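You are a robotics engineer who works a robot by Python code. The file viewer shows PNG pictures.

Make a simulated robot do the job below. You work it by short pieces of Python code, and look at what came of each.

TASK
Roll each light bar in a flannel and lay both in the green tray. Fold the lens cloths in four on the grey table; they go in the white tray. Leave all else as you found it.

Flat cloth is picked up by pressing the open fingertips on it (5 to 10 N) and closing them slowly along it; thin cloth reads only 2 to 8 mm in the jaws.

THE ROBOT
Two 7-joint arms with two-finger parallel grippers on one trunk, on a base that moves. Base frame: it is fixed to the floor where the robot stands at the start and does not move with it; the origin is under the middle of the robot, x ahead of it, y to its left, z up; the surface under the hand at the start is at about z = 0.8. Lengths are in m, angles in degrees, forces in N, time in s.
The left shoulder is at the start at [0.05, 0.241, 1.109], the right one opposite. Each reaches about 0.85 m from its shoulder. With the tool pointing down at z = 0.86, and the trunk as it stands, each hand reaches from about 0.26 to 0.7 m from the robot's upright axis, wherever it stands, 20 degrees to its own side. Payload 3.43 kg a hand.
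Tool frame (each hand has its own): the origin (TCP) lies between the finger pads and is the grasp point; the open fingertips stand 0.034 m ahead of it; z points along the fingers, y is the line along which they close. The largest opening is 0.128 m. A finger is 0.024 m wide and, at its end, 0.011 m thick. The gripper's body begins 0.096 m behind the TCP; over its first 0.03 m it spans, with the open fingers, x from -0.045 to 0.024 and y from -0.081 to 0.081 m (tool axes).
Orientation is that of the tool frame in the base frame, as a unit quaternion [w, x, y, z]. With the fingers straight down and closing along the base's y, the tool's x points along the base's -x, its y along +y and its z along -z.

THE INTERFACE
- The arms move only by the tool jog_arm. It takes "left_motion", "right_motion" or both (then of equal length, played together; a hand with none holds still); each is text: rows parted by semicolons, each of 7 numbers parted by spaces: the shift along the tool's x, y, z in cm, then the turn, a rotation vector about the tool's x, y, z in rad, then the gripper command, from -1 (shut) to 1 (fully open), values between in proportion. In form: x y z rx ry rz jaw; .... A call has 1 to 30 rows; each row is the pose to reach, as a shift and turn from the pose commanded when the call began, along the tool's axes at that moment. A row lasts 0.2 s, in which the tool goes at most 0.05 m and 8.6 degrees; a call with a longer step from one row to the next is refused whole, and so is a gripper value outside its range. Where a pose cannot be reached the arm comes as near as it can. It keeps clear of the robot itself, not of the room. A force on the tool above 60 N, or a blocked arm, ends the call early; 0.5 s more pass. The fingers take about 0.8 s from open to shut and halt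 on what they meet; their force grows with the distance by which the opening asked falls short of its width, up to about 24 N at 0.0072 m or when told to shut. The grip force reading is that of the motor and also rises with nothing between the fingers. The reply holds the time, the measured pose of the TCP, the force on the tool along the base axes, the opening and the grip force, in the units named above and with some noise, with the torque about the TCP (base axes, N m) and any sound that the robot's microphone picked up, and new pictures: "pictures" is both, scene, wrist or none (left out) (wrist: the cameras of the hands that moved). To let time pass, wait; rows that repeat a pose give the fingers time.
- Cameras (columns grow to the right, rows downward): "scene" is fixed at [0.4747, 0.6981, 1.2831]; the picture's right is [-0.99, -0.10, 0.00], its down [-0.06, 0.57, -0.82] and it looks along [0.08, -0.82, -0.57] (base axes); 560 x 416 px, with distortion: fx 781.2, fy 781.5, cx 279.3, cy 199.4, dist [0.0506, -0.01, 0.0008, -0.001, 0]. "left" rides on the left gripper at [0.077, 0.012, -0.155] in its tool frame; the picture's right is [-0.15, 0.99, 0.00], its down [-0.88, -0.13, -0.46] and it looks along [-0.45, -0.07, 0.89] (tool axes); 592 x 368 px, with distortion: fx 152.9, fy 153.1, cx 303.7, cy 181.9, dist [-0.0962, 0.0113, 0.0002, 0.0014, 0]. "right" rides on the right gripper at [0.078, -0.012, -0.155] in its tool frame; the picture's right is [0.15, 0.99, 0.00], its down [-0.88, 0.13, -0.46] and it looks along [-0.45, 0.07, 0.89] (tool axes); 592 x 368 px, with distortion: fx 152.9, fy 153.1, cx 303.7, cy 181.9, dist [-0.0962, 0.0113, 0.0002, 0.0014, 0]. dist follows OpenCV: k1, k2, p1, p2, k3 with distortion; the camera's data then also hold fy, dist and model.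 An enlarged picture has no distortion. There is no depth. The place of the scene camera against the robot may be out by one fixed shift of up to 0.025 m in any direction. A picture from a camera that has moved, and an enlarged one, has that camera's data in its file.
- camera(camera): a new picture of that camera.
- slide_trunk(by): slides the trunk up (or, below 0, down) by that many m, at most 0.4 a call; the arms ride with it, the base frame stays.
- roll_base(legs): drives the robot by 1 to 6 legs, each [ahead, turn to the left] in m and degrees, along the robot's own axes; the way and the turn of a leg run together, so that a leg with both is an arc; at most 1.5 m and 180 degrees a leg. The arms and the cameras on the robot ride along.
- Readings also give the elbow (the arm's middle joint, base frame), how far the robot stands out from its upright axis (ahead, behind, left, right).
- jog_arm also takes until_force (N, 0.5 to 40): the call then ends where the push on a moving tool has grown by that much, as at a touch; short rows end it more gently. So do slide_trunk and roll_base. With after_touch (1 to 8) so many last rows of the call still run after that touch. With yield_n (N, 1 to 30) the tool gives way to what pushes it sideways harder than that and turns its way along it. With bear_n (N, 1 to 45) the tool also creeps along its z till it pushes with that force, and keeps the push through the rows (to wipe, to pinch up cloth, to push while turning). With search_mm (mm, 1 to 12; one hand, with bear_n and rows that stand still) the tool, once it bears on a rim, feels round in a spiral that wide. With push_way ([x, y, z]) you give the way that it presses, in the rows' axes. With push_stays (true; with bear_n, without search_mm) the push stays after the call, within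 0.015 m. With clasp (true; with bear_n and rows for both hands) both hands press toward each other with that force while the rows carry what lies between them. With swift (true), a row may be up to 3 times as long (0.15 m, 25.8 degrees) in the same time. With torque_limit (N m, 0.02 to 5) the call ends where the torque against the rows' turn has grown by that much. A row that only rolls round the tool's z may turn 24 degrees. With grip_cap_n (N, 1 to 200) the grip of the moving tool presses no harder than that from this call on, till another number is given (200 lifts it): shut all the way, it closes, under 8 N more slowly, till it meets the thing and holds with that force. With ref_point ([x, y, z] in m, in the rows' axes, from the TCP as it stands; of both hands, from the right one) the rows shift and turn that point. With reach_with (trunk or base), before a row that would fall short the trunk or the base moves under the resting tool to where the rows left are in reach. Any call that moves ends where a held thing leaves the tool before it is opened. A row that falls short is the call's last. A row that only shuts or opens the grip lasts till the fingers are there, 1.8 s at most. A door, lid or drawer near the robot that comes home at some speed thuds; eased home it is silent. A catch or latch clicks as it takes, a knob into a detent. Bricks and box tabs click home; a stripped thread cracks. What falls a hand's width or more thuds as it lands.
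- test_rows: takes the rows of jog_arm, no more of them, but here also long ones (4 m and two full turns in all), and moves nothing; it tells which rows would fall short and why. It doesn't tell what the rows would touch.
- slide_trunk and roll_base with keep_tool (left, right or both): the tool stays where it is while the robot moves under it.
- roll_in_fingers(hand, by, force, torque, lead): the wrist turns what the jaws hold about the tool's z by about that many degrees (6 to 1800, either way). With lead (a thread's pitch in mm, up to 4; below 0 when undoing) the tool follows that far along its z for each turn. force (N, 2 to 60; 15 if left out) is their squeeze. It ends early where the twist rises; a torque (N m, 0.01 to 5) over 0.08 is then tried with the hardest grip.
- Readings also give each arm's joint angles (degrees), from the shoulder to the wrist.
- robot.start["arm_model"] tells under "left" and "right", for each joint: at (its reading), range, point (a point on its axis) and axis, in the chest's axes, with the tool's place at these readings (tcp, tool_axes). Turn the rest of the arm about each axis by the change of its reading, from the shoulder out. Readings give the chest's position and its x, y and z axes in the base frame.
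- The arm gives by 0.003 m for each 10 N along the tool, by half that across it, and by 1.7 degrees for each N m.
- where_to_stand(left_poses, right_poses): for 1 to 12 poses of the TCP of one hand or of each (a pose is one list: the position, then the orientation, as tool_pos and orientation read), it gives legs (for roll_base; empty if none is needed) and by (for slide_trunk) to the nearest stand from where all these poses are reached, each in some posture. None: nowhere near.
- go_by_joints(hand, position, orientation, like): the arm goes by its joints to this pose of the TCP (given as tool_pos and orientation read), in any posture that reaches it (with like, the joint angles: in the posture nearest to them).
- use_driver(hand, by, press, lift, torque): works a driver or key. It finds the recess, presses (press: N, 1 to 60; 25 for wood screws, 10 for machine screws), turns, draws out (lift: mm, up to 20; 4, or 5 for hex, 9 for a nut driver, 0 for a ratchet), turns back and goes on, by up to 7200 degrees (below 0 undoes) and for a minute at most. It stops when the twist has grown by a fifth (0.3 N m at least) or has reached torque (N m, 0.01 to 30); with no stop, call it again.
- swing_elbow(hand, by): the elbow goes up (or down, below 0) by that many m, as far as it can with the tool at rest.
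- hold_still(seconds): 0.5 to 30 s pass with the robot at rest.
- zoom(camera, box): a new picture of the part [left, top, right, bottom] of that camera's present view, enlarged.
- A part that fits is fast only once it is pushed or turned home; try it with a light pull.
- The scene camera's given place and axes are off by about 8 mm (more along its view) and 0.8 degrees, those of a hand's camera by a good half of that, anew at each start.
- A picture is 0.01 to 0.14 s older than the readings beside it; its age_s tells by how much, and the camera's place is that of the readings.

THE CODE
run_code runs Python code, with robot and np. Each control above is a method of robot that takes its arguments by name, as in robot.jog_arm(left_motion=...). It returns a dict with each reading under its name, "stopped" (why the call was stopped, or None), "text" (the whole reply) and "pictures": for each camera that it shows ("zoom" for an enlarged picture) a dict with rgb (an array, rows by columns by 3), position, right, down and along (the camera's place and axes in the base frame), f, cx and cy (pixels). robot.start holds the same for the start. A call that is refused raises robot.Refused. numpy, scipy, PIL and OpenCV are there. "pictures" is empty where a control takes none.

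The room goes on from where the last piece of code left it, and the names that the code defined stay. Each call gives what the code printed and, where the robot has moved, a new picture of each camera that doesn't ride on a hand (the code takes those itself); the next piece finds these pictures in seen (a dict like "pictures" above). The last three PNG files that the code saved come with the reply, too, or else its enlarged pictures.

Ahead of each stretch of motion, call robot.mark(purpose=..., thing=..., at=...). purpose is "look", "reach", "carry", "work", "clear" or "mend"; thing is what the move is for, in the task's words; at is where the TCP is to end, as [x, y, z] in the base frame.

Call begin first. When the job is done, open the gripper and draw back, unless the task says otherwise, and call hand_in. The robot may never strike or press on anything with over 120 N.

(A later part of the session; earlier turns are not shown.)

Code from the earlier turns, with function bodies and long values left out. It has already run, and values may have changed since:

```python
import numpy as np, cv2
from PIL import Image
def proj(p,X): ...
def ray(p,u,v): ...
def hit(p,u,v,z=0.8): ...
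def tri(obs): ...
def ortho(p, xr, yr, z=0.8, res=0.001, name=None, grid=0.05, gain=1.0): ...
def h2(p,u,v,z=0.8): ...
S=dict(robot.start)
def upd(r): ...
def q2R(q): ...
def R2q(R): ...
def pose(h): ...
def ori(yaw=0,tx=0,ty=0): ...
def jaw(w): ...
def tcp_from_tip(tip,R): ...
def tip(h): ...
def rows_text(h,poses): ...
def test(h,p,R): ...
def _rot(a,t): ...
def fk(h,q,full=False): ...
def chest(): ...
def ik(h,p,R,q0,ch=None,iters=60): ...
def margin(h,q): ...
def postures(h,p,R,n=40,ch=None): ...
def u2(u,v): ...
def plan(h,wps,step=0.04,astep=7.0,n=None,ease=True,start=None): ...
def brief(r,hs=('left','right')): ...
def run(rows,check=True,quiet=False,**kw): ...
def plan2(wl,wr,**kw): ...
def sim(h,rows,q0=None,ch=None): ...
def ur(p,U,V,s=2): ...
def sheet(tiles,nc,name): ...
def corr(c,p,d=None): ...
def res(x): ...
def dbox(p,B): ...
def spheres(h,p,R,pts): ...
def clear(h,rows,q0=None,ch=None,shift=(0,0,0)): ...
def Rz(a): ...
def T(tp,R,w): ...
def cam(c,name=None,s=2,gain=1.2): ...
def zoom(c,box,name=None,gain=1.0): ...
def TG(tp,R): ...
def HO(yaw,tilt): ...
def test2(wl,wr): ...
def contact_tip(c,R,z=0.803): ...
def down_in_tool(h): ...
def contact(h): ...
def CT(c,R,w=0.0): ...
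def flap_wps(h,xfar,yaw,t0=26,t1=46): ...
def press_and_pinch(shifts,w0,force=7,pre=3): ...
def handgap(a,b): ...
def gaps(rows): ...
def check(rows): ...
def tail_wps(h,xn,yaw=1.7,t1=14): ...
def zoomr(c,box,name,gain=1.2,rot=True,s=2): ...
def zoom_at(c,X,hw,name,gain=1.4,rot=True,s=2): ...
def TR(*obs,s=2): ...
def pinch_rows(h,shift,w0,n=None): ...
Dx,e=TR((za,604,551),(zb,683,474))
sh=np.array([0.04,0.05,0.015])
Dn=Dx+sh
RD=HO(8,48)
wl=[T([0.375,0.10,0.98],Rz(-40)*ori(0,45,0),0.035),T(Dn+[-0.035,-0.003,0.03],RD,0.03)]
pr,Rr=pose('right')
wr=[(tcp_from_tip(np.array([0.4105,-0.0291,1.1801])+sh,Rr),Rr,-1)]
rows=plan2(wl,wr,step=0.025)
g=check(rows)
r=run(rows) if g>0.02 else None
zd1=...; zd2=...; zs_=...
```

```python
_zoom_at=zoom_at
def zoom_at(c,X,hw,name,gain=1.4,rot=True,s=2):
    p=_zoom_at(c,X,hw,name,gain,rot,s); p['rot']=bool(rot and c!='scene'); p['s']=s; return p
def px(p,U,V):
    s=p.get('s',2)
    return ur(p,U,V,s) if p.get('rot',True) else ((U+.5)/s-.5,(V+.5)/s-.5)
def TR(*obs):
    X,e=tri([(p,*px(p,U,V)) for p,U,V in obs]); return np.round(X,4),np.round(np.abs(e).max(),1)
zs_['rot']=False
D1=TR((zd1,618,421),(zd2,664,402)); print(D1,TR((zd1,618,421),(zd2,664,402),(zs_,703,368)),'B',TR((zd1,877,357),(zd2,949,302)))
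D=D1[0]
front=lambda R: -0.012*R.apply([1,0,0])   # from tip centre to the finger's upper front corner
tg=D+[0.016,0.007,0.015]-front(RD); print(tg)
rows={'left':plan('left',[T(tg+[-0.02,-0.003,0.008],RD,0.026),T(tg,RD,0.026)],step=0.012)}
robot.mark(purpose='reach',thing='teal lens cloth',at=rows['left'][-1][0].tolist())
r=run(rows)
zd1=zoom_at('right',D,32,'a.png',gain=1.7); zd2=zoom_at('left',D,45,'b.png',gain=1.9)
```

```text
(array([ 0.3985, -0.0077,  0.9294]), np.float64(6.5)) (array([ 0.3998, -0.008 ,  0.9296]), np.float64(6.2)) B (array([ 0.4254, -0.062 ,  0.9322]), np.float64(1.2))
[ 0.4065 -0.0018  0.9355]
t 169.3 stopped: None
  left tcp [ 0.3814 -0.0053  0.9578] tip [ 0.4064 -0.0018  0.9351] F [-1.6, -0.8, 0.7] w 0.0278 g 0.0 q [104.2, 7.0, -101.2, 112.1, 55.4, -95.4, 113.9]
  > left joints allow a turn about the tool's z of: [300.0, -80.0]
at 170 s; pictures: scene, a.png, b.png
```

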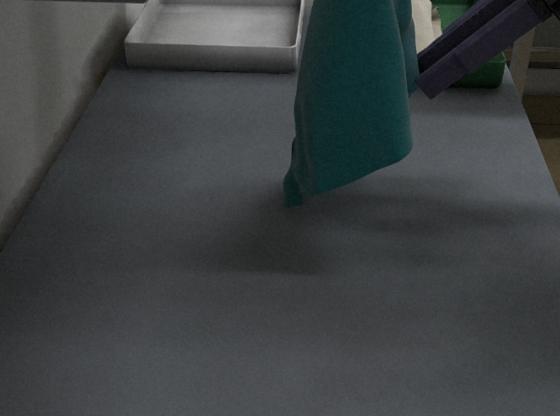

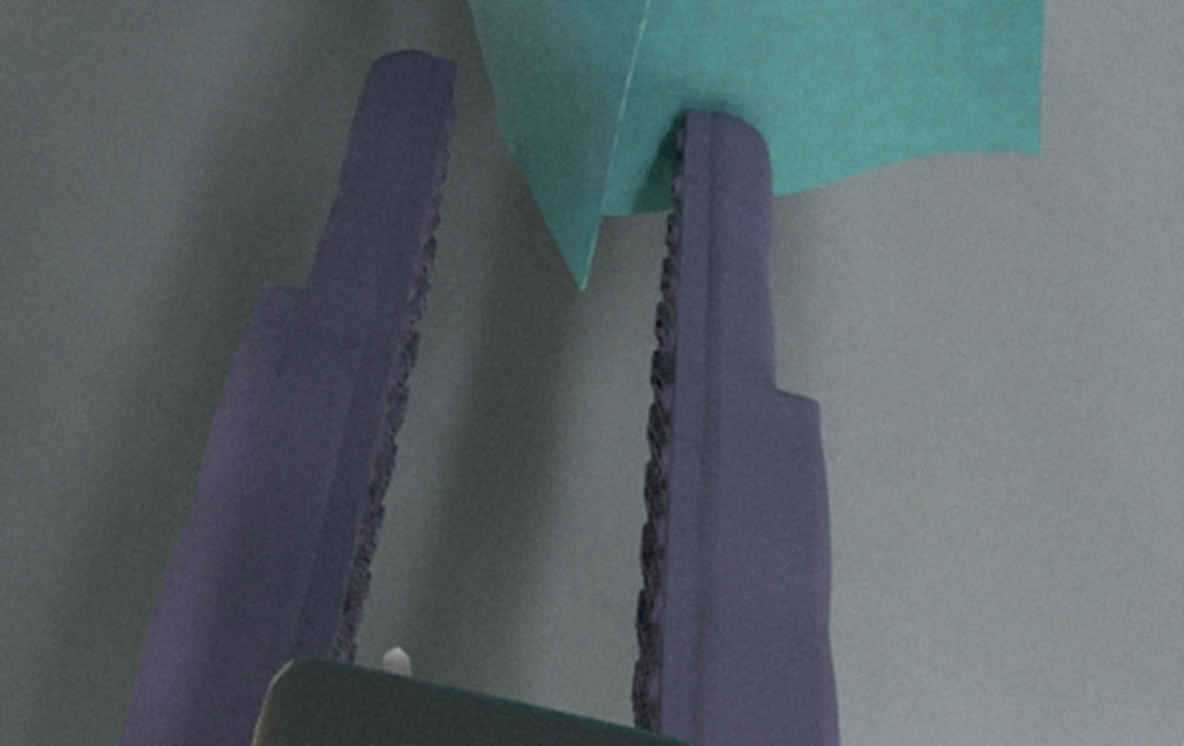

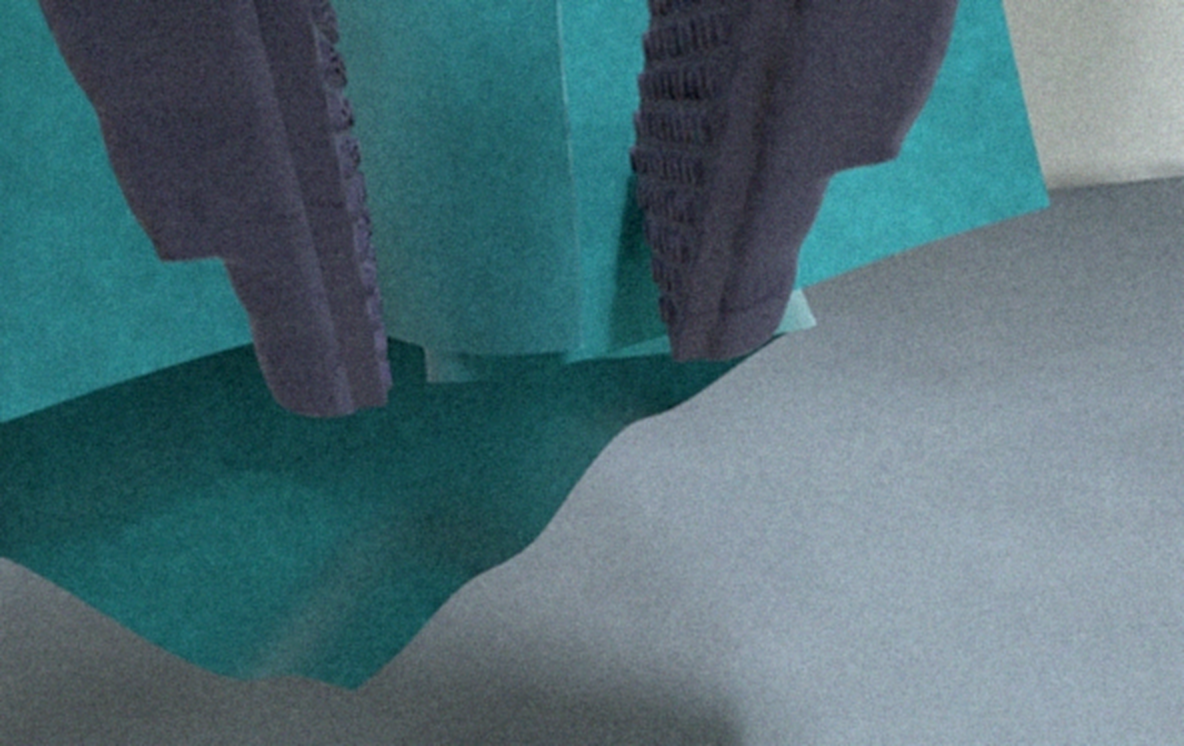

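```python
p,R=pose('left')
robot.mark(purpose='work',thing='teal lens cloth',at=p.tolist())
r=run({'left':[(p,R,-1.0)]})
RLh=Rz(-6)*ori(-60,45,0)
wl=[TG([0.395,0.05,0.965],Rz(3)*ori(-18,48,0)),TG([0.39,0.125,1.07],Rz(-3)*ori(-45,46,0)),TG([0.39,0.145,1.12],RLh)]
wr=[TG([0.39,-0.075,1.13],HO(6,42))]
rows=plan2(wl,wr,step=0.022,astep=6); g=check(rows)
robot.mark(purpose='carry',thing='teal lens cloth',at=wl[-1][0].tolist())
r=run(rows) if g>0.02 else None
if r: za=zoom_at('right',[0.40,0.03,1.0],150,'a.png'); zb=zoom_at('left',[0.40,0.03,1.0],150,'b.png')
```

```text
t 170.4 stopped: None
  left tcp [ 0.3815 -0.0053  0.9577] tip [ 0.4065 -0.0018  0.935 ] F [-1.5, -0.9, 0.7] w 0.0017 g 24.3 q [104.2, 7.0, -101.2, 112.1, 55.4, -95.3, 113.9]
  > left joints allow a turn about the tool's z of: [300.0, -80.0]
left rows 16 ik True shelf clearance 0.207 at row 9 min margin 15 q end [132.  46. -93. 122.  86. -82.  12.] elbow [0.122 0.451 1.263]
right rows 16 ik True shelf clearance 0.216 at row 0 min margin 21 q end [ 121.   31.  -80.  113.  -96.   94. -104.] elbow [ 0.184 -0.384  1.257]
hand gap 0.078 at row 10
t 174.2 stopped: None
  left tcp [0.3666 0.1469 1.144 ] tip [0.3904 0.1444 1.1199] F [-0.9, -0.9, 1.9] w 0.0017 g 24.0 q [131.9, 46.0, -93.6, 122.0, 86.4, -82.2, 12.2]
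  right tcp [ 0.3678 -0.0775  1.1553] tip [ 0.3905 -0.0751  1.1301] F [1.2, 3.2, 0.1] w 0.0019 g 24.4 q [120.9, 31.0, -79.6, 112.7, -96.3, 93.9, -104.1]
  > left joints allow a turn about the tool's z of: [180.0, -160.0]
  > right joints allow a turn about the tool's z of: [280.0, -60.0]
at 175 s; pictures: scene, a.png, b.png
```

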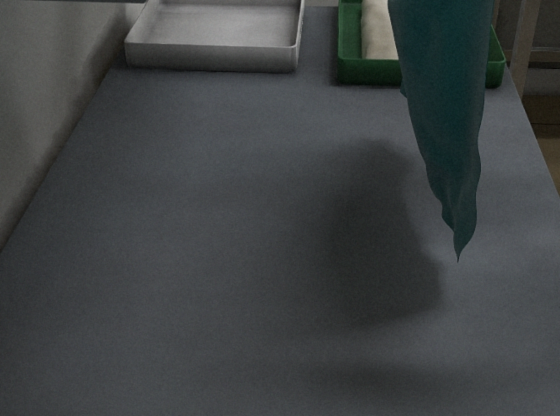

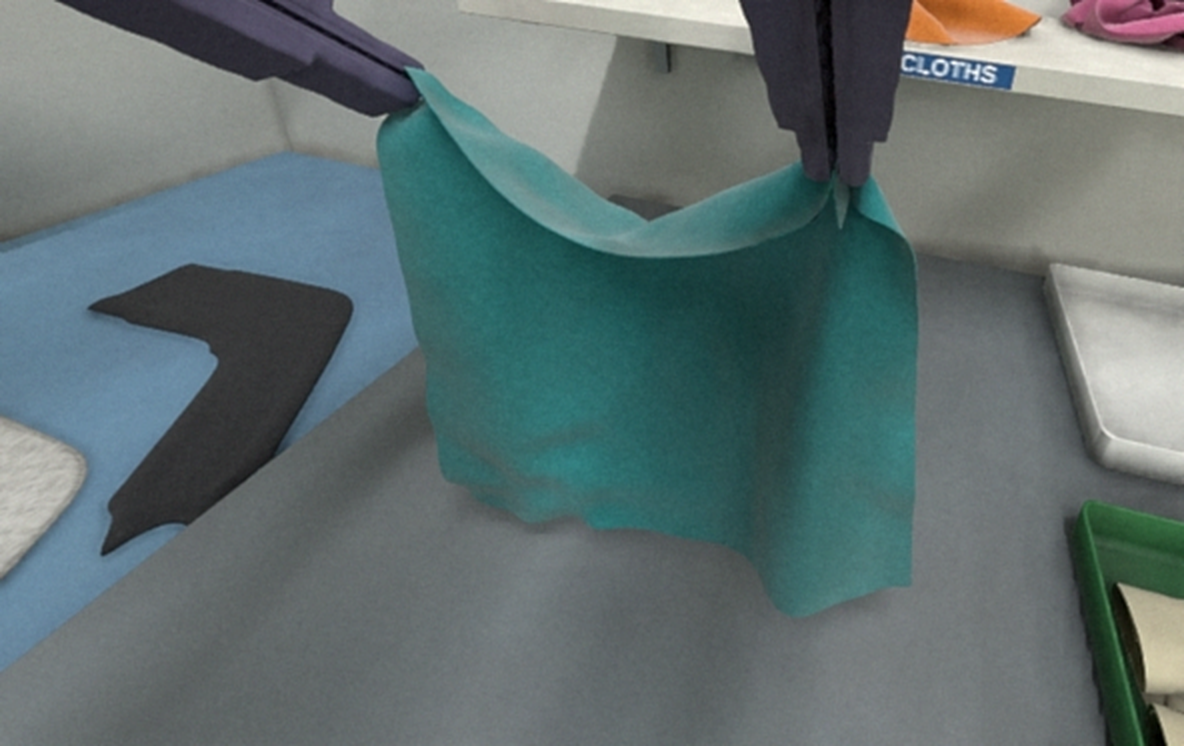

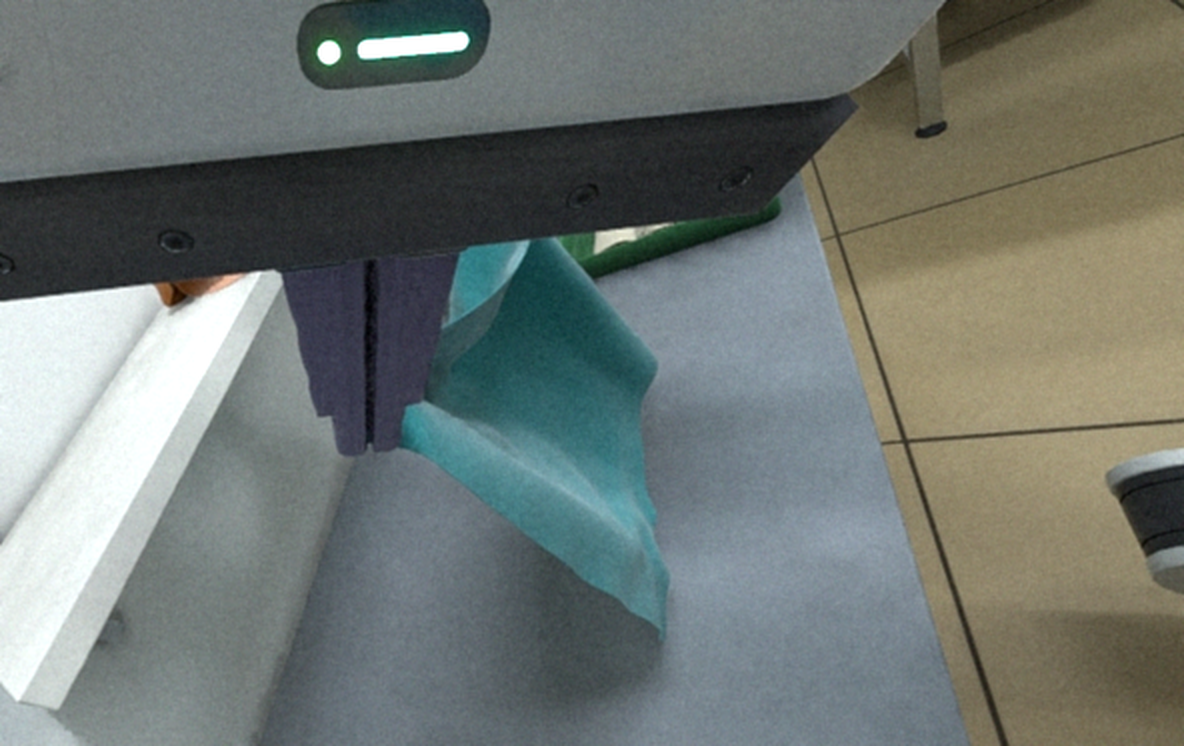

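```python
tl,tr=tip('left'),tip('right')
rows=plan2([TG([0.38,0.162,1.125],RLh)],[TG([0.38,-0.093,1.125],HO(6,42))],step=0.008); 
robot.mark(purpose='work',thing='teal lens cloth',at=rows['left'][-1][0].tolist())
r=run(rows)
za=zoom_at('right',[0.40,0.03,1.0],150,'a.png'); zs_=zoom_at('scene',[0.38,0.05,0.9],130,'c.png',gain=2.2)
```

```text
t 176.4 stopped: None
  left tcp [0.3558 0.1646 1.1486] tip [0.3797 0.162  1.1246] F [-0.1, -2.8, 1.3] w 0.0017 g 24.5 q [132.7, 49.9, -92.5, 124.2, 87.7, -83.2, 9.9]
  right tcp [ 0.3571 -0.0946  1.15  ] tip [ 0.3798 -0.0921  1.1248] F [0.0, 2.5, 0.7] w 0.0019 g 24.1 q [120.6, 34.8, -78.9, 116.8, -95.6, 94.1, -103.7]
  > left joints allow a turn about the tool's z of: [180.0, -160.0]
  > right joints allow a turn about the tool's z of: [280.0, -60.0]
at 177 s; pictures: scene, a.png, c.png
```

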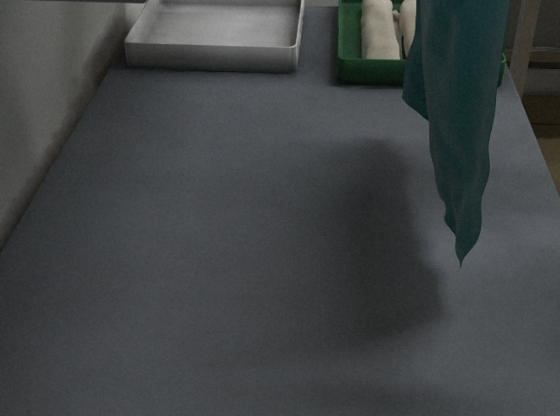

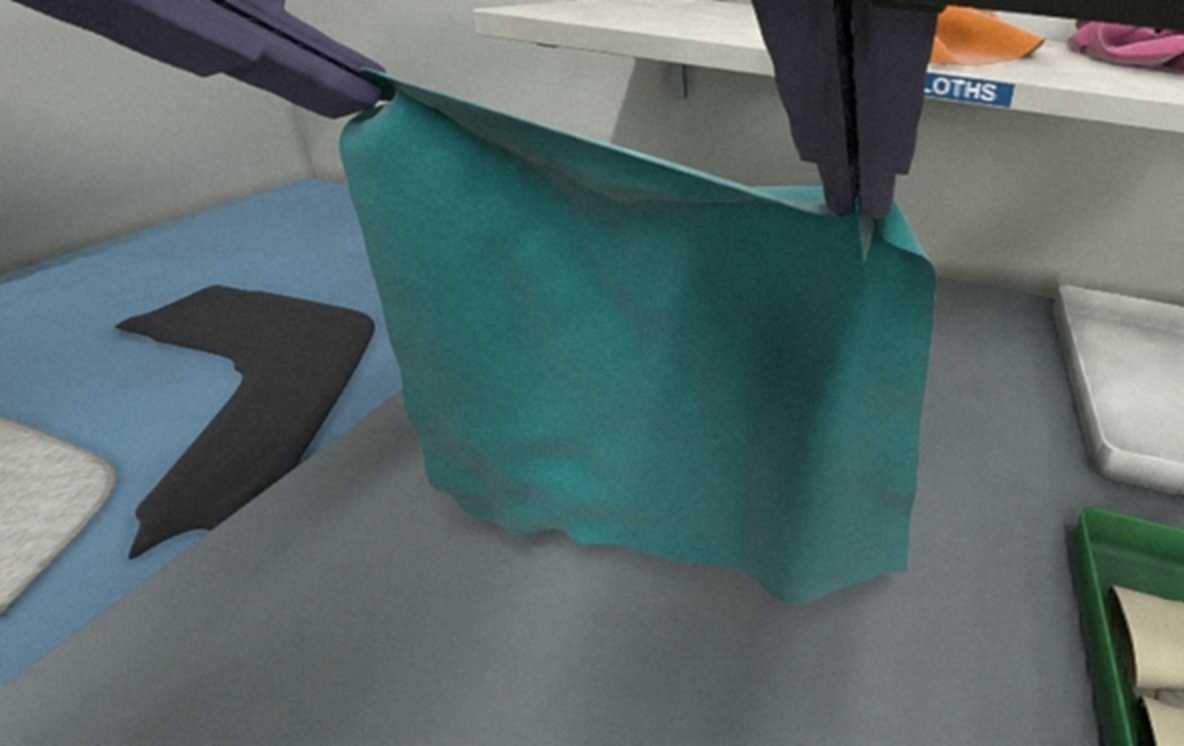

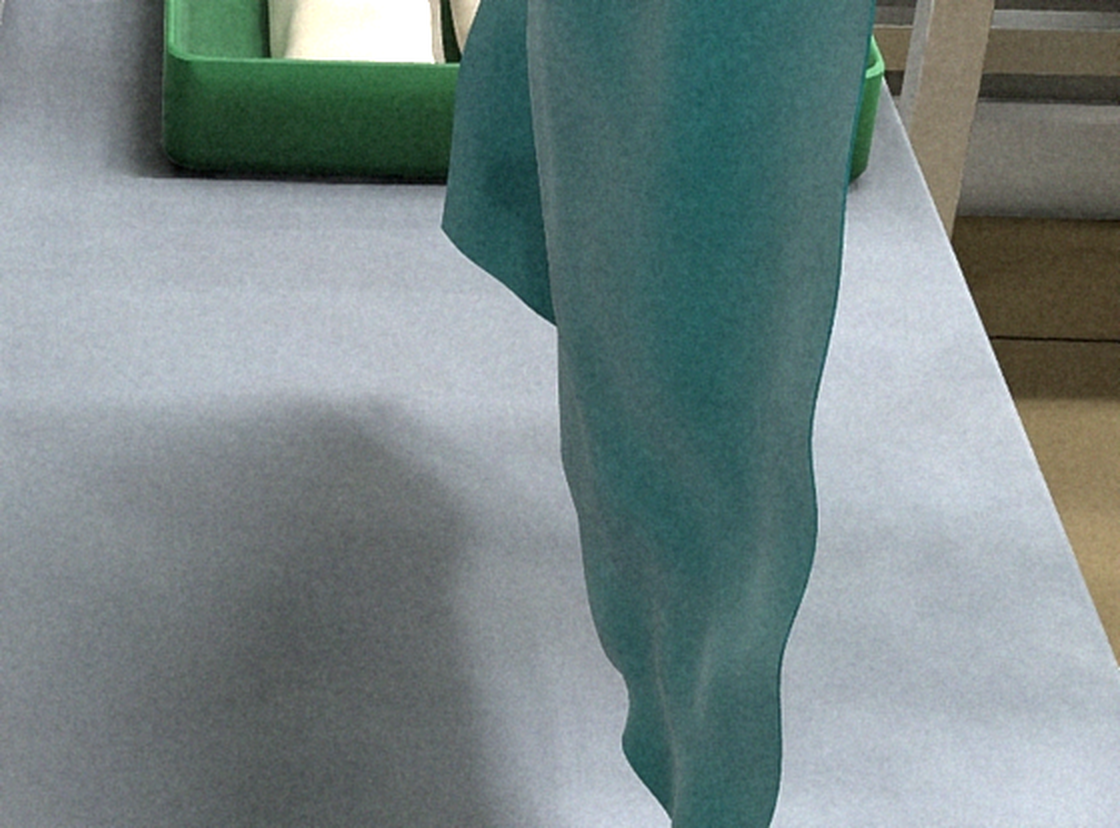

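```python
sc=cam('scene'); sc['rot']=False; sc['s']=1
print('B',TR((za,907,571),(zs_,442,228)),'C',TR((za,430,486),(sc,461,268)))
```

```text
B (array([ 0.409 , -0.1405,  0.8466]), np.float64(2.5)) C (array([0.3682, 0.1783, 0.8537]), np.float64(3.0))
at 177 s; pictures: none, as the robot has not moved
```

```python
RRh=HO(6,42)
def both(path,yl,yr,Rl,Rr,**kw):
    return plan2([TG([x,yl,z],Rl) for x,z in path],[TG([x,yr,z],Rr) for x,z in path],**kw)
yl,yr=0.235,-0.017
rows=both([(0.325,1.10)],yl,yr,RLh,RRh,step=0.018); check(rows)
st={h:rows[h][-1] for h in rows}
path=[(0.345,1.075),(0.41,1.025),(0.49,0.965),(0.565,0.915)]
for h,y,R in(('left',yl,RLh),('right',yr,RRh)): rows[h]+=plan(h,[TG([x,y,z],R) for x,z in path],start=st[h],n=18)
g=check(rows)
robot.mark(purpose='work',thing='teal lens cloth, first fold',at=rows['left'][-1][0].tolist())
r=run(rows)
if r:
    R_=cam('right','a.png'); sc=cam('scene')
    o1=ortho(R_,(0.26,0.62),(-0.14,0.34),z=0.801,res=0.0007,gain=1.5,grid=0.02)
    o2=ortho(sc,(0.26,0.62),(-0.14,0.34),z=0.801,res=0.0007,gain=1.8,grid=0.02)
    Image.fromarray(np.hstack([o1,o2])).save('c.png')
```

```text
left rows 8 ik True shelf clearance 0.237 at row 0 min margin 7 q end [135.  70. -91. 137.  91. -86.   3.] elbow [0.039 0.525 1.2  ]
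right rows 8 ik True shelf clearance 0.245 at row 0 min margin 18 q end [123.  20. -79. 120. -94.  97. -86.] elbow [ 0.198 -0.331  1.275]
hand gap 0.135 at row 7
left rows 26 ik True shelf clearance 0.049 at row 25 min margin 6 q end [ 103.   49. -109.   99.   59.  -51.   -1.] elbow [0.163 0.463 1.154]
right rows 26 ik True shelf clearance 0.078 at row 25 min margin 18 q end [  98.   15. -100.   84. -122.   66. -107.] elbow [ 0.252 -0.304  1.148]
hand gap 0.135 at row 7
t 182.4 stopped: None
  left tcp [0.5414 0.2386 0.9394] tip [0.5653 0.2361 0.9154] F [-0.3, -3.7, 1.5] w 0.0017 g 24.1 q [102.7, 49.2, -108.2, 99.2, 59.0, -50.5, -1.1]
  right tcp [ 0.5412 -0.02    0.9401] tip [ 0.5637 -0.0175  0.9147] F [-0.8, 0.2, 0.8] w 0.0019 g 23.9 q [97.6, 15.4, -99.8, 83.7, -121.3, 65.9, -107.6]
  > left joints allow a turn about the tool's z of: [190.0, -250.0]
  > right joints allow a turn about the tool's z of: [310.0, -70.0]
at 183 s; pictures: scene, a.png, c.png
```

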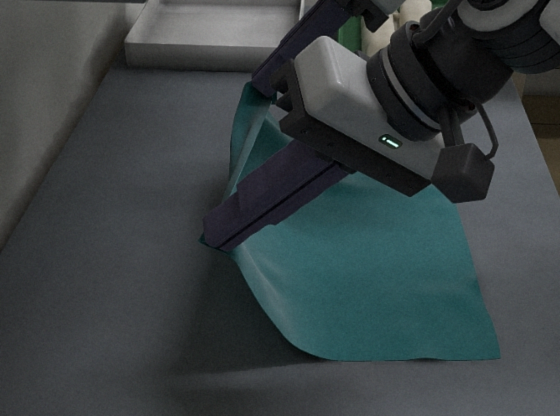

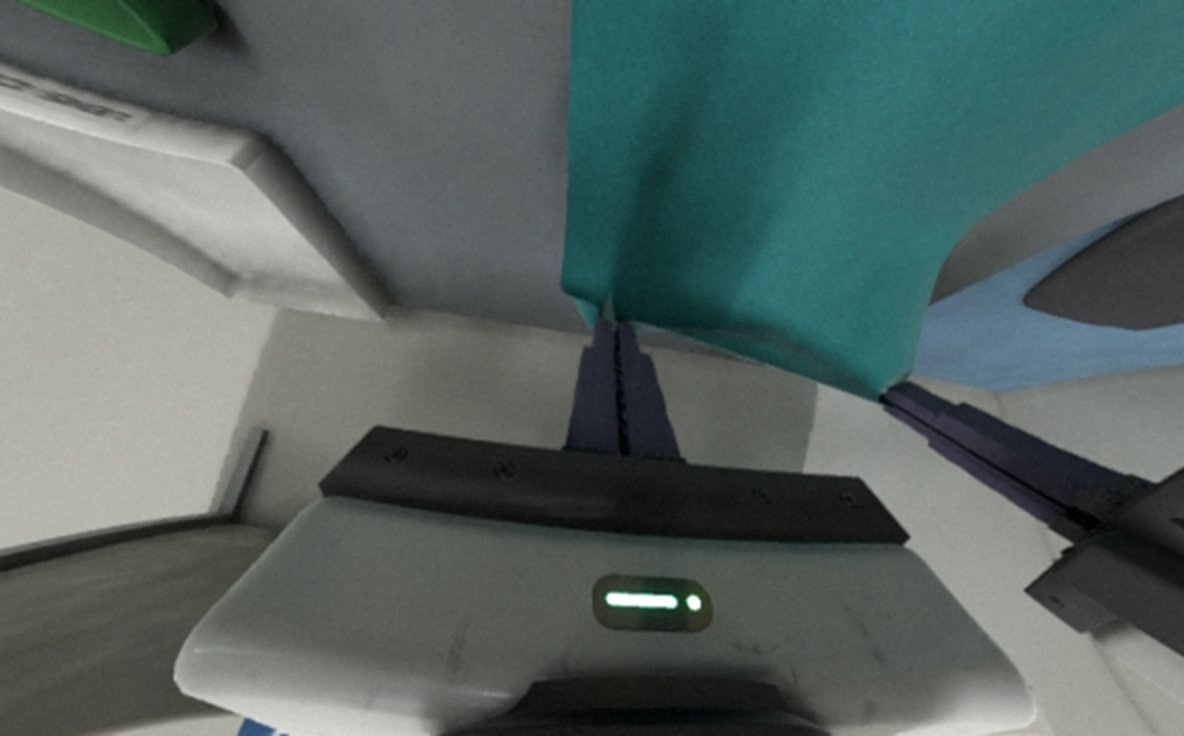

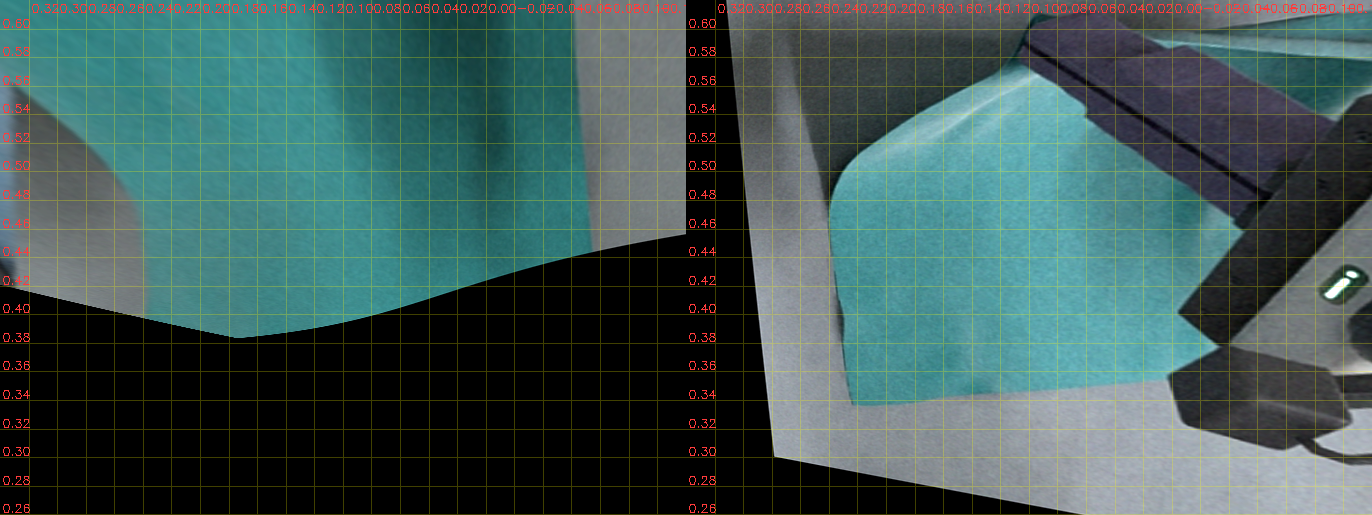

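```python
RLe=Rz(3)*RLh; RRe=HO(6,44)
wl=[TG([0.49,0.238,0.928],RLh),TG([0.42,0.237,0.905],RLe),TG([0.367,0.235,0.855],RLe),TG([0.345,0.234,0.822],RLe)]
wr=[TG([0.505,-0.014,0.928],RRh),TG([0.445,-0.015,0.905],RRe),TG([0.396,-0.016,0.855],RRe),TG([0.376,-0.017,0.820],RRe)]
rows=plan2(wl,wr,step=0.018); check(rows)
robot.mark(purpose='work',thing='teal lens cloth, first fold',at=rows['left'][-1][0].tolist())
r=run(rows)
if r:
    za=zoom_at('right',tip('right')+[0,0.02,-0.01],90,'a.png',1.7); zb=zoom_at('left',tip('left')+[0.01,0,-0.01],70,'b.png',1.7)
```

```text
left rows 18 ik True shelf clearance 0.051 at row 0 min margin 0 q end [  91.   68. -119.  144.   20.  -69.   32.] elbow [0.084 0.521 1.105]
right rows 18 ik True shelf clearance 0.080 at row 0 min margin 20 q end [  90.   17. -111.  122. -144.   85.  -71.] elbow [ 0.251 -0.316  1.107]
hand gap 0.130 at row 10
t 186.7 stopped: None
  left tcp [0.3216 0.2343 0.8456] tip [0.3457 0.2329 0.8216] F [0.2, -2.1, 2.2] w 0.0017 g 23.9 q [90.4, 67.8, -118.2, 143.8, 19.6, -68.9, 32.2]
  right tcp [ 0.3527 -0.0204  0.8435] tip [ 0.3763 -0.018   0.8191] F [0.6, 1.5, 2.2] w 0.0019 g 24.3 q [90.4, 17.3, -110.6, 122.3, -144.4, 84.9, -70.5]
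  > left joints allow a turn about the tool's z of: [220.0, -150.0]
  > right joints allow a turn about the tool's z of: [270.0, -140.0]
at 187 s; pictures: scene, a.png, b.png
```

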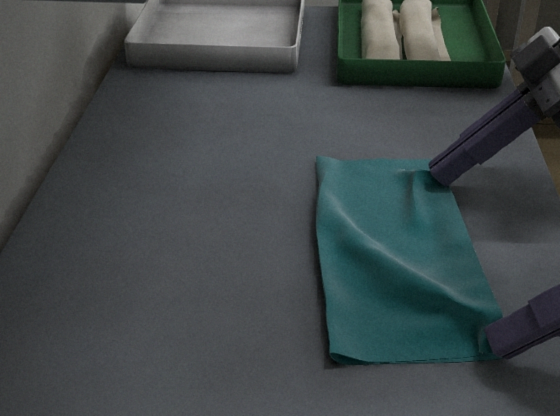

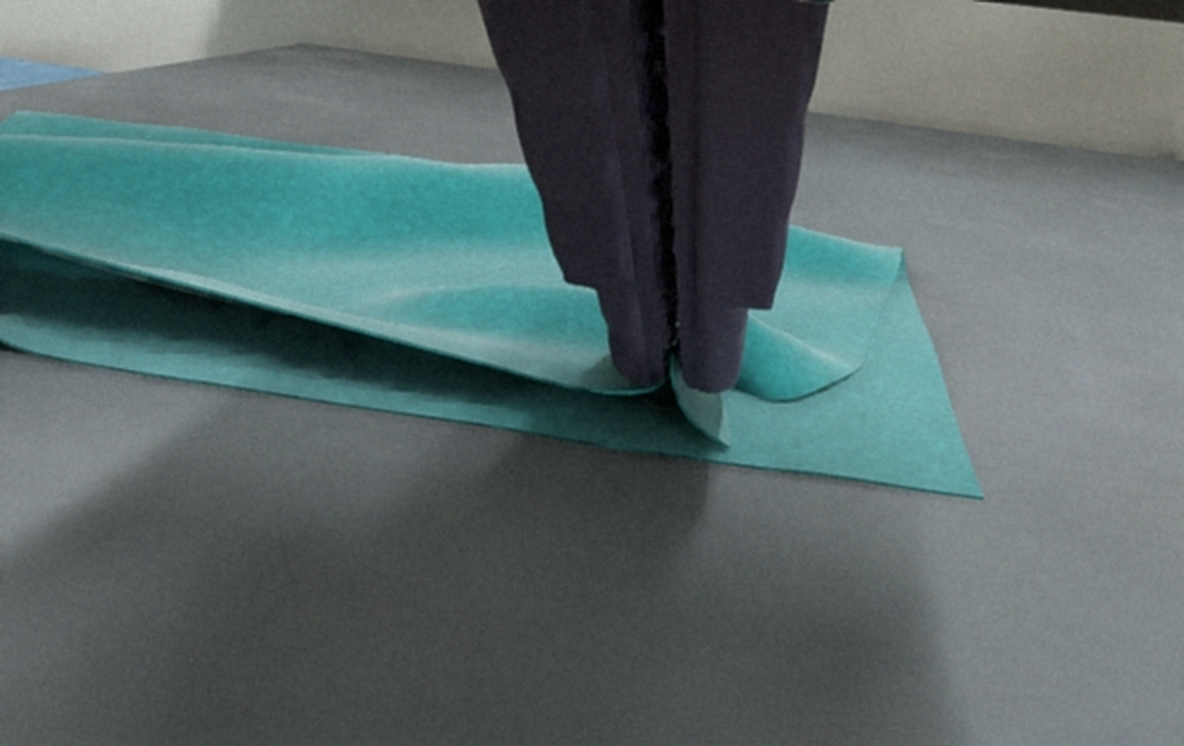

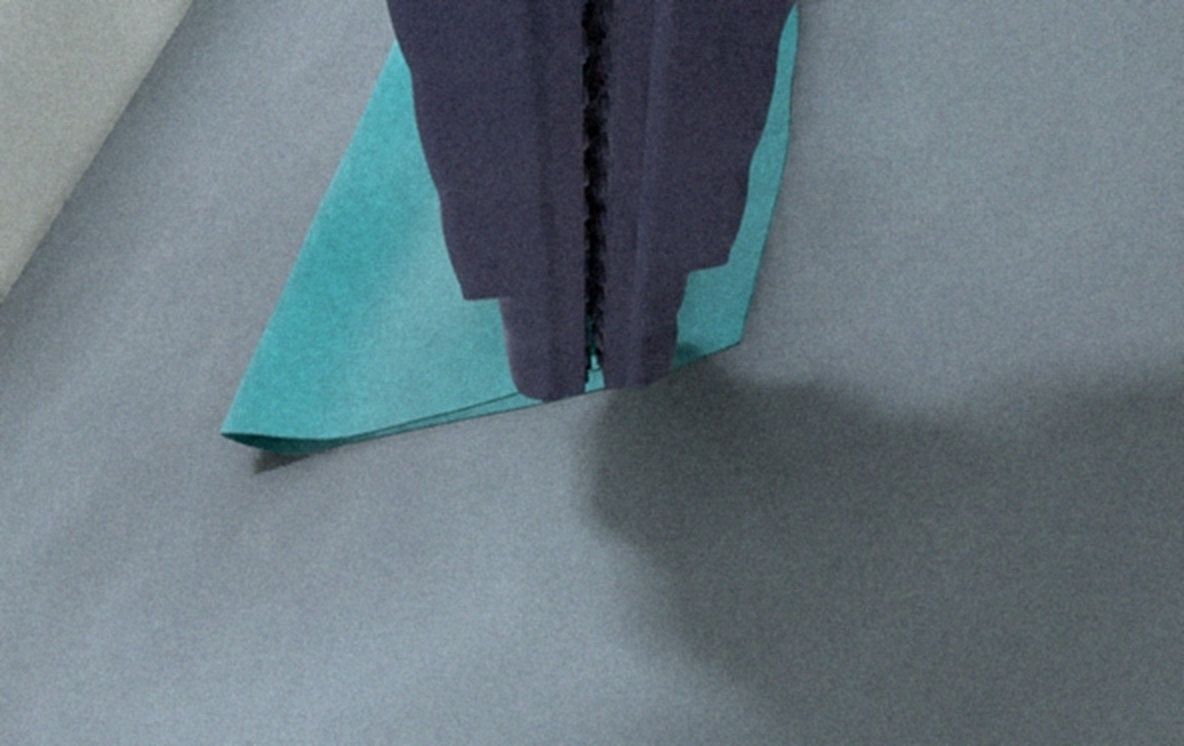

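```python
print('B',hit(za,*px(za,983,497),0.8005),'C',hit(zb,*px(zb,741,342),0.8005))
RL2=Rz(-3)*ori(-60,40,0)
tl=np.array([0.339,0.2335,0.8135]); tr=contact_tip([0.367,-0.0185],RRe,0.8022)
rl=[TG((tl+tip('left'))/2,Rz(-3)*ori(-60,42.5,0)),TG(tl,RL2),TG(tl,RL2),T(tl+[0.002,0,0.005],RL2,0.018),T(tl+[-0.004,0.002,0.008],RL2,0.02),T(tl+[-0.012,0.006,0.014],Rz(-3)*ori(-60,36,0),0.02),T(tl+[-0.016,0.012,0.028],Rz(-3)*ori(-62,32,0),0.024),T(tl+[-0.014,0.018,0.045],Rz(-3)*ori(-64,28,0),0.03),T(tl+[-0.005,0.022,0.058],Rz(-3)*ori(-66,24,0),0.04)]
rr=[TG((tr+tip('right'))/2,RRe),TG(tr,RRe),TG(tr,RRe),T(tr+[0,-0.007,0],RRe,0.016),T(tr+[0.001,-0.012,0],RRe,0.026),T(tr+[0.001,-0.016,0],RRe,0.034),T(tr+[0.001,-0.016,0.004],RRe,0.034),T(tr+[-0.003,-0.02,0.025],RRe,0.034),T(tr+[-0.006,-0.03,0.06],RRe,0.034)]
rows={'left':rl,'right':rr}; check(rows)
robot.mark(purpose='work',thing='teal lens cloth, first fold',at=rl[-1][0].tolist())
r=run(rows)
def topview(cams,xr,yr,name='c.png',z=0.802,res=0.0007,gain=1.6,stack=np.hstack):
    Image.fromarray(stack([ortho(cam(c),xr,yr,z=z,res=res,gain=gain*(1.15 if c=='scene' else 1),grid=0.02) for c in cams])).save(name)
if r:
    topview(['scene','left'],(0.30,0.54),(-0.12,0.30)); zs_=zoom('scene',[280,130,540,390],'a.png',2.2)
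```

```text
B [ 0.3652 -0.0815  0.8005] C [0.3313 0.2253 0.8005]
left rows 9 ik True shelf clearance 0.212 at row 8 min margin 0 q end [ 110.   68. -110.  134.   72.  -73.   -0.] elbow [0.078 0.522 1.15 ]
right rows 9 ik True shelf clearance 0.250 at row 0 min margin 14 q end [  97.   25. -106.  130. -137.   86.  -74.] elbow [ 0.238 -0.353  1.141]
hand gap 0.131 at row 1
t 188.9 stopped: None
  left tcp [0.3201 0.2565 0.903 ] tip [0.3338 0.2558 0.8719] F [-0.2, -0.7, 0.6] w 0.0397 g 0.1 q [110.4, 68.0, -110.7, 133.9, 72.5, -72.9, 0.1]
  right tcp [ 0.346  -0.0503  0.8958] tip [ 0.3694 -0.0479  0.8713] F [-1.1, 0.6, -0.8] w 0.0343 g 0.1 q [97.1, 24.7, -106.3, 130.0, -136.9, 85.6, -73.9]
  > left joints allow a turn about the tool's z of: [170.0, -170.0]
  > right joints allow a turn about the tool's z of: [280.0, -150.0]
at 189 s; pictures: scene, c.png, a.png
```

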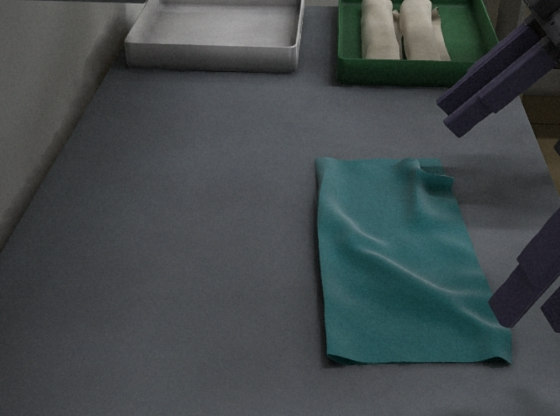

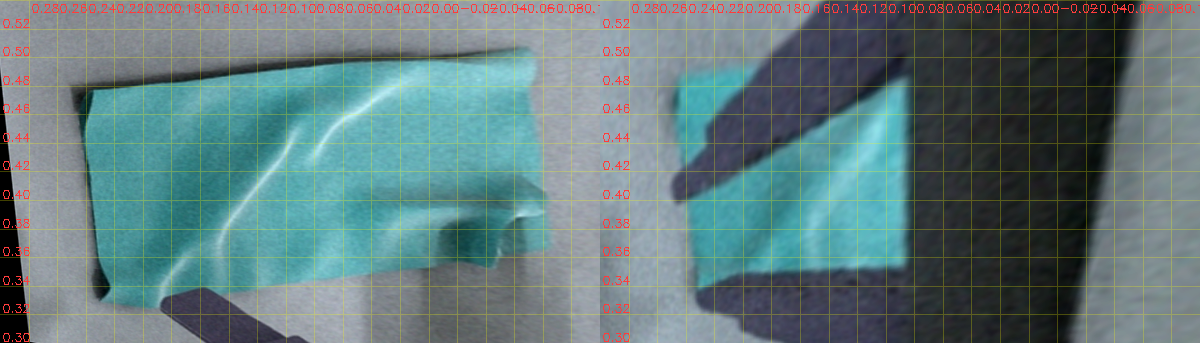

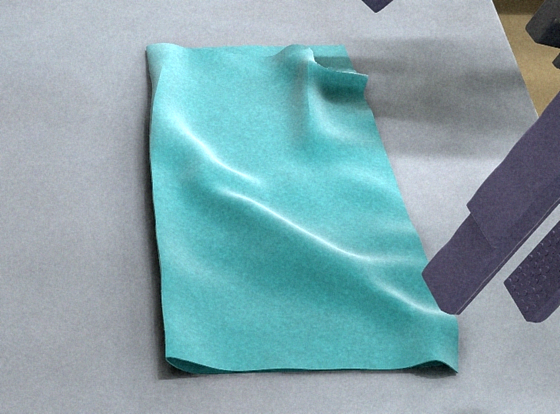

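```python
za=zoom_at('right',[0.385,-0.04,0.805],60,'a.png',1.7); zs_=zoom_at('scene',[0.385,-0.04,0.805],50,'b.png',2.4)
_ortho=ortho
def ortho(p,xr,yr,z=0.8,res=0.001,name=None,grid=0.05,gain=1.0):
    im=_ortho(p,xr,yr,z,res,None,0,gain); ov=im.copy(); lab=[]
    for gx in np.arange(np.ceil(xr[0]/grid-1e-6)*grid,xr[1],grid):
        r=int(round((xr[1]-gx)/res)); cv2.line(ov,(0,r),(im.shape[1],r),(255,255,0),1); lab.append((f'{gx*100:.0f}',(2,r+4)))
    for gy in np.arange(np.ceil(yr[0]/grid-1e-6)*grid,yr[1],grid):
        c=int(round((yr[1]-gy)/res)); cv2.line(ov,(c,0),(c,im.shape[0]),(255,255,0),1); s=f'{gy*100:.0f}'; lab.append((s,(c-4*len(s),12)))
    im=cv2.addWeighted(im,0.78,ov,0.22,0)
    for s,o in lab: cv2.putText(im,s,o,cv2.FONT_HERSHEY_SIMPLEX,0.38,(255,40,40),1)
    if name: Image.fromarray(im).save(name)
    return im
```

```text
at 189 s; pictures: a.png, b.png
```

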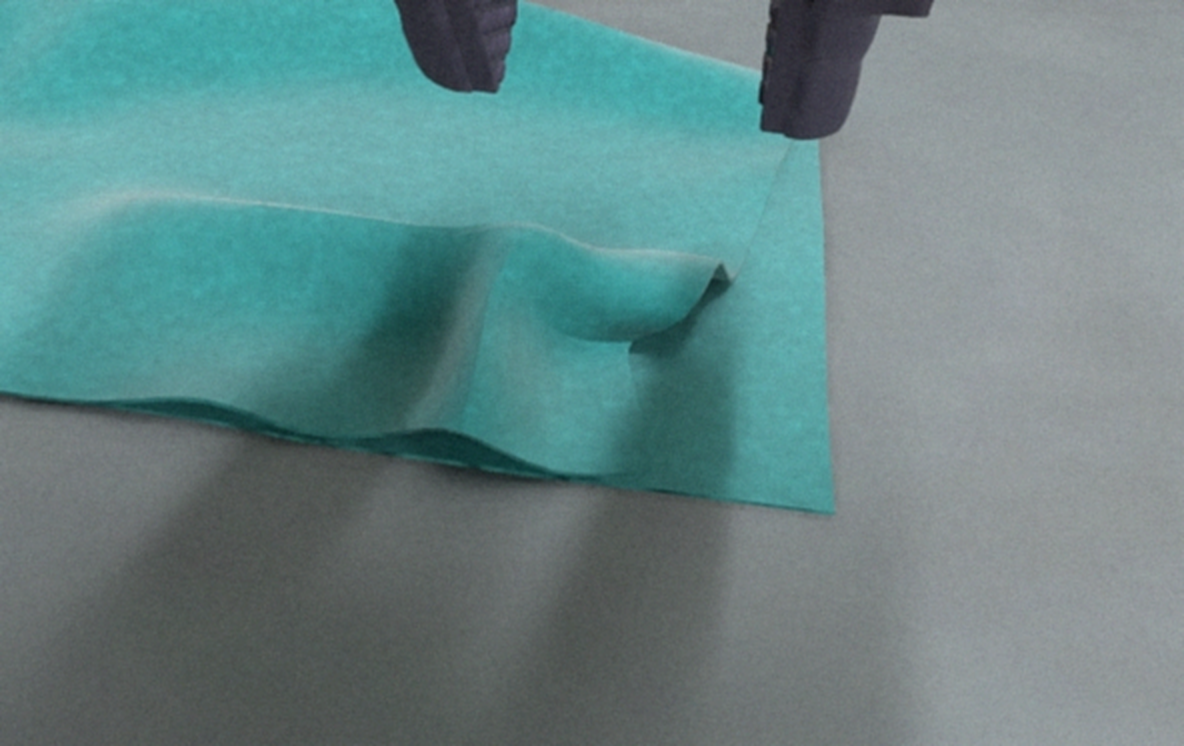

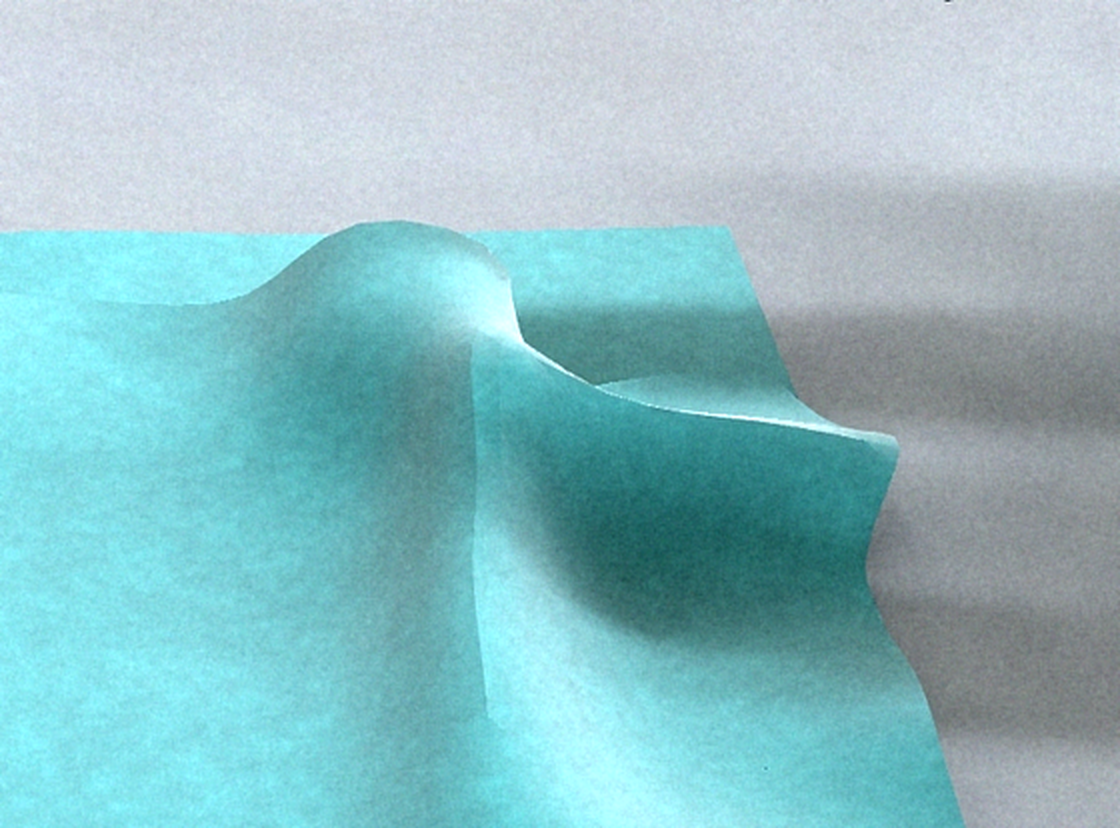

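```python
print('A',hit(za,*px(za,632,476),0.802),'B',hit(za,*px(za,835,514),0.8005))
Rs=HO(6,40)
t0=contact_tip([0.370,-0.047],Rs,0.8035)
rows={'right':plan('right',[T(t0+[0,0,0.02],Rs,0.0),T(t0,Rs,0.0)],step=0.016)}
robot.mark(purpose='work',thing='teal lens cloth, smoothing the corner',at=rows['right'][-1][0].tolist())
r=run(rows,quiet=True)
p,R=pose('right')
rr=[(p,R,-1)]*3+[(p+np.array([-0.001,-0.028,0])*i/6,R,-1) for i in range(1,7)]
r=run({'right':rr},bear_n=3,push_way=down_in_tool('right')); print(contact('right'))
za=zoom_at('right',[0.385,-0.04,0.805],70,'a.png',1.7); zs_=zoom('scene',[280,130,540,390],'b.png',2.2)
```

```text
A [ 0.3618 -0.053   0.802 ] B [ 0.3657 -0.0835  0.8005]
t 192.6 stopped: None
  right tcp [ 0.3568 -0.0748  0.8353] tip [ 0.3787 -0.0726  0.8094] F [-1.0, 2.0, 4.4] w 0.0 g 18.4 q [91.6, 28.7, -112.1, 126.2, -143.1, 78.6, -75.6]
  > right joints allow a turn about the tool's z of: [280.0, -130.0]
[ 0.3696 -0.0735  0.8016]
at 193 s; pictures: scene, a.png, b.png
```

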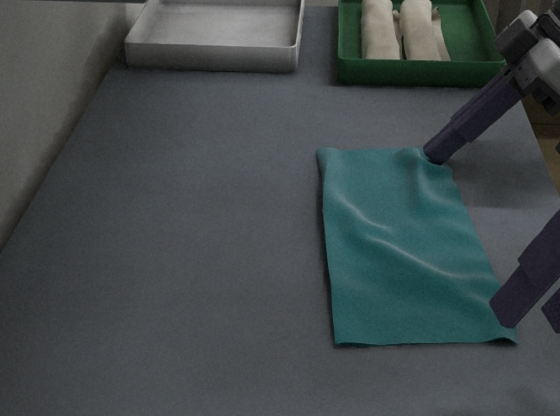

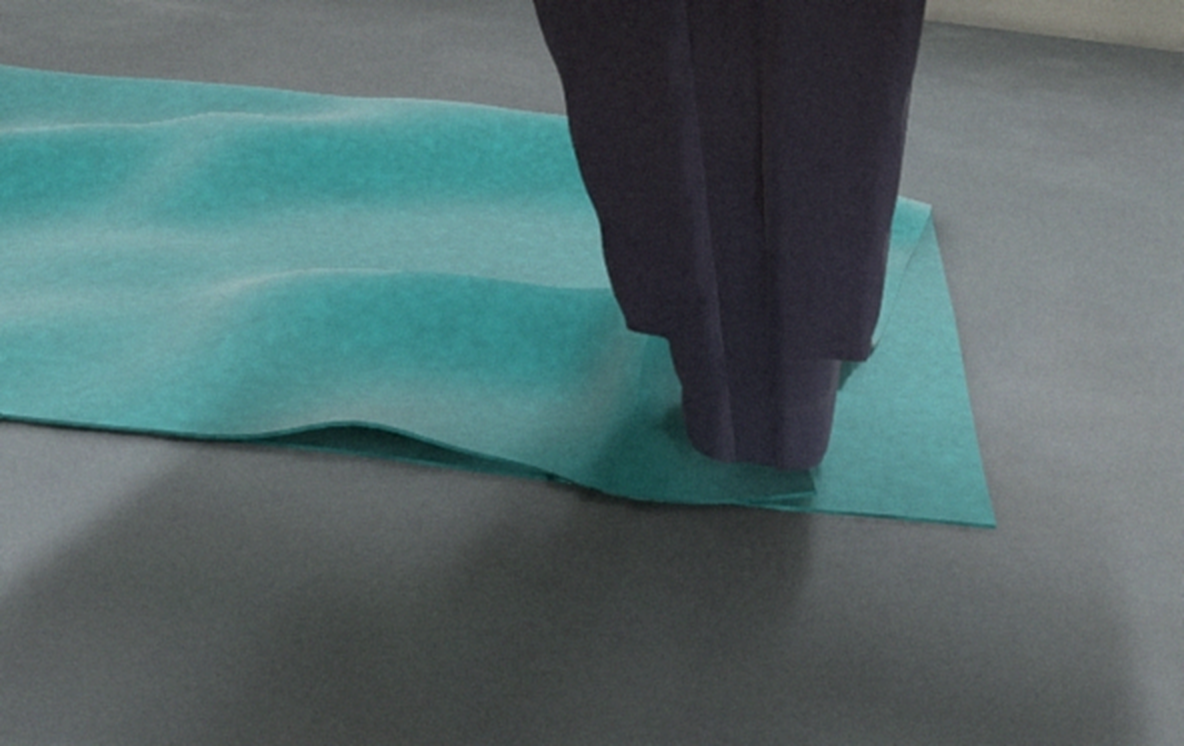

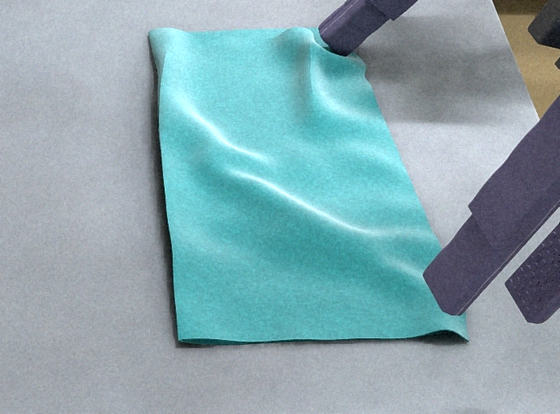

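```python
t=tip('right')
wr=[T(t+[-0.002,-0.005,0.03],Rs,0.0),T([0.36,-0.20,0.91],HO(15,36),0.03),T([0.36,-0.33,0.95],HO(28,32),0.04)]
R2=Rz(9)*ori(-90,0,-40)
wl=[T([0.335,0.245,0.865],R2,0.034)]
rows=plan2(wl,wr,step=0.03); check(rows)
robot.mark(purpose='reach',thing='teal lens cloth',at=(wl[-1][0]+[0.07,0,0]).tolist())
r=run(rows,quiet=True)
r=upd(robot.roll_base(legs=[[0.08,0]])); brief(r); print(S['chest position'])
topview(['left','right'],(0.30,0.54),(-0.14,0.28),stack=np.vstack,res=0.0005)
zb=zoom_at('left',[0.40,0.215,0.802],90,'b.png',1.7)
```

```text
left rows 14 ik True shelf clearance 0.194 at row 11 min margin 10 q end [ 100.   77. -109.  106.  126.  -60.  -66.] elbow [0.037 0.539 1.12 ]
right rows 14 ik False shelf clearance 0.197 at row 13 min margin 0 q end [ 109.   87.  -96.  122.  -86.   69. -172.] elbow [-0.018 -0.55   1.12 ]
hand gap 0.211 at row 0
t 197.7 stopped: None
  left tcp [0.4103 0.2663 0.8913] tip [0.4137 0.2447 0.8653] F [1.2, -1.3, 1.9] w 0.0337 g 0.0 q [102.2, 76.9, -110.9, 105.7, 126.7, -59.5, -65.7]
  right tcp [ 0.4242 -0.3386  0.9775] tip [ 0.44   -0.3302  0.9486] F [-0.2, -0.2, 1.5] w 0.041 g 0.2 q [108.2, 87.1, -94.7, 121.6, -86.2, 69.5, -172.3]
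[-0.0212, -0.0, 1.109]
at 198 s; pictures: scene, c.png, b.png
```

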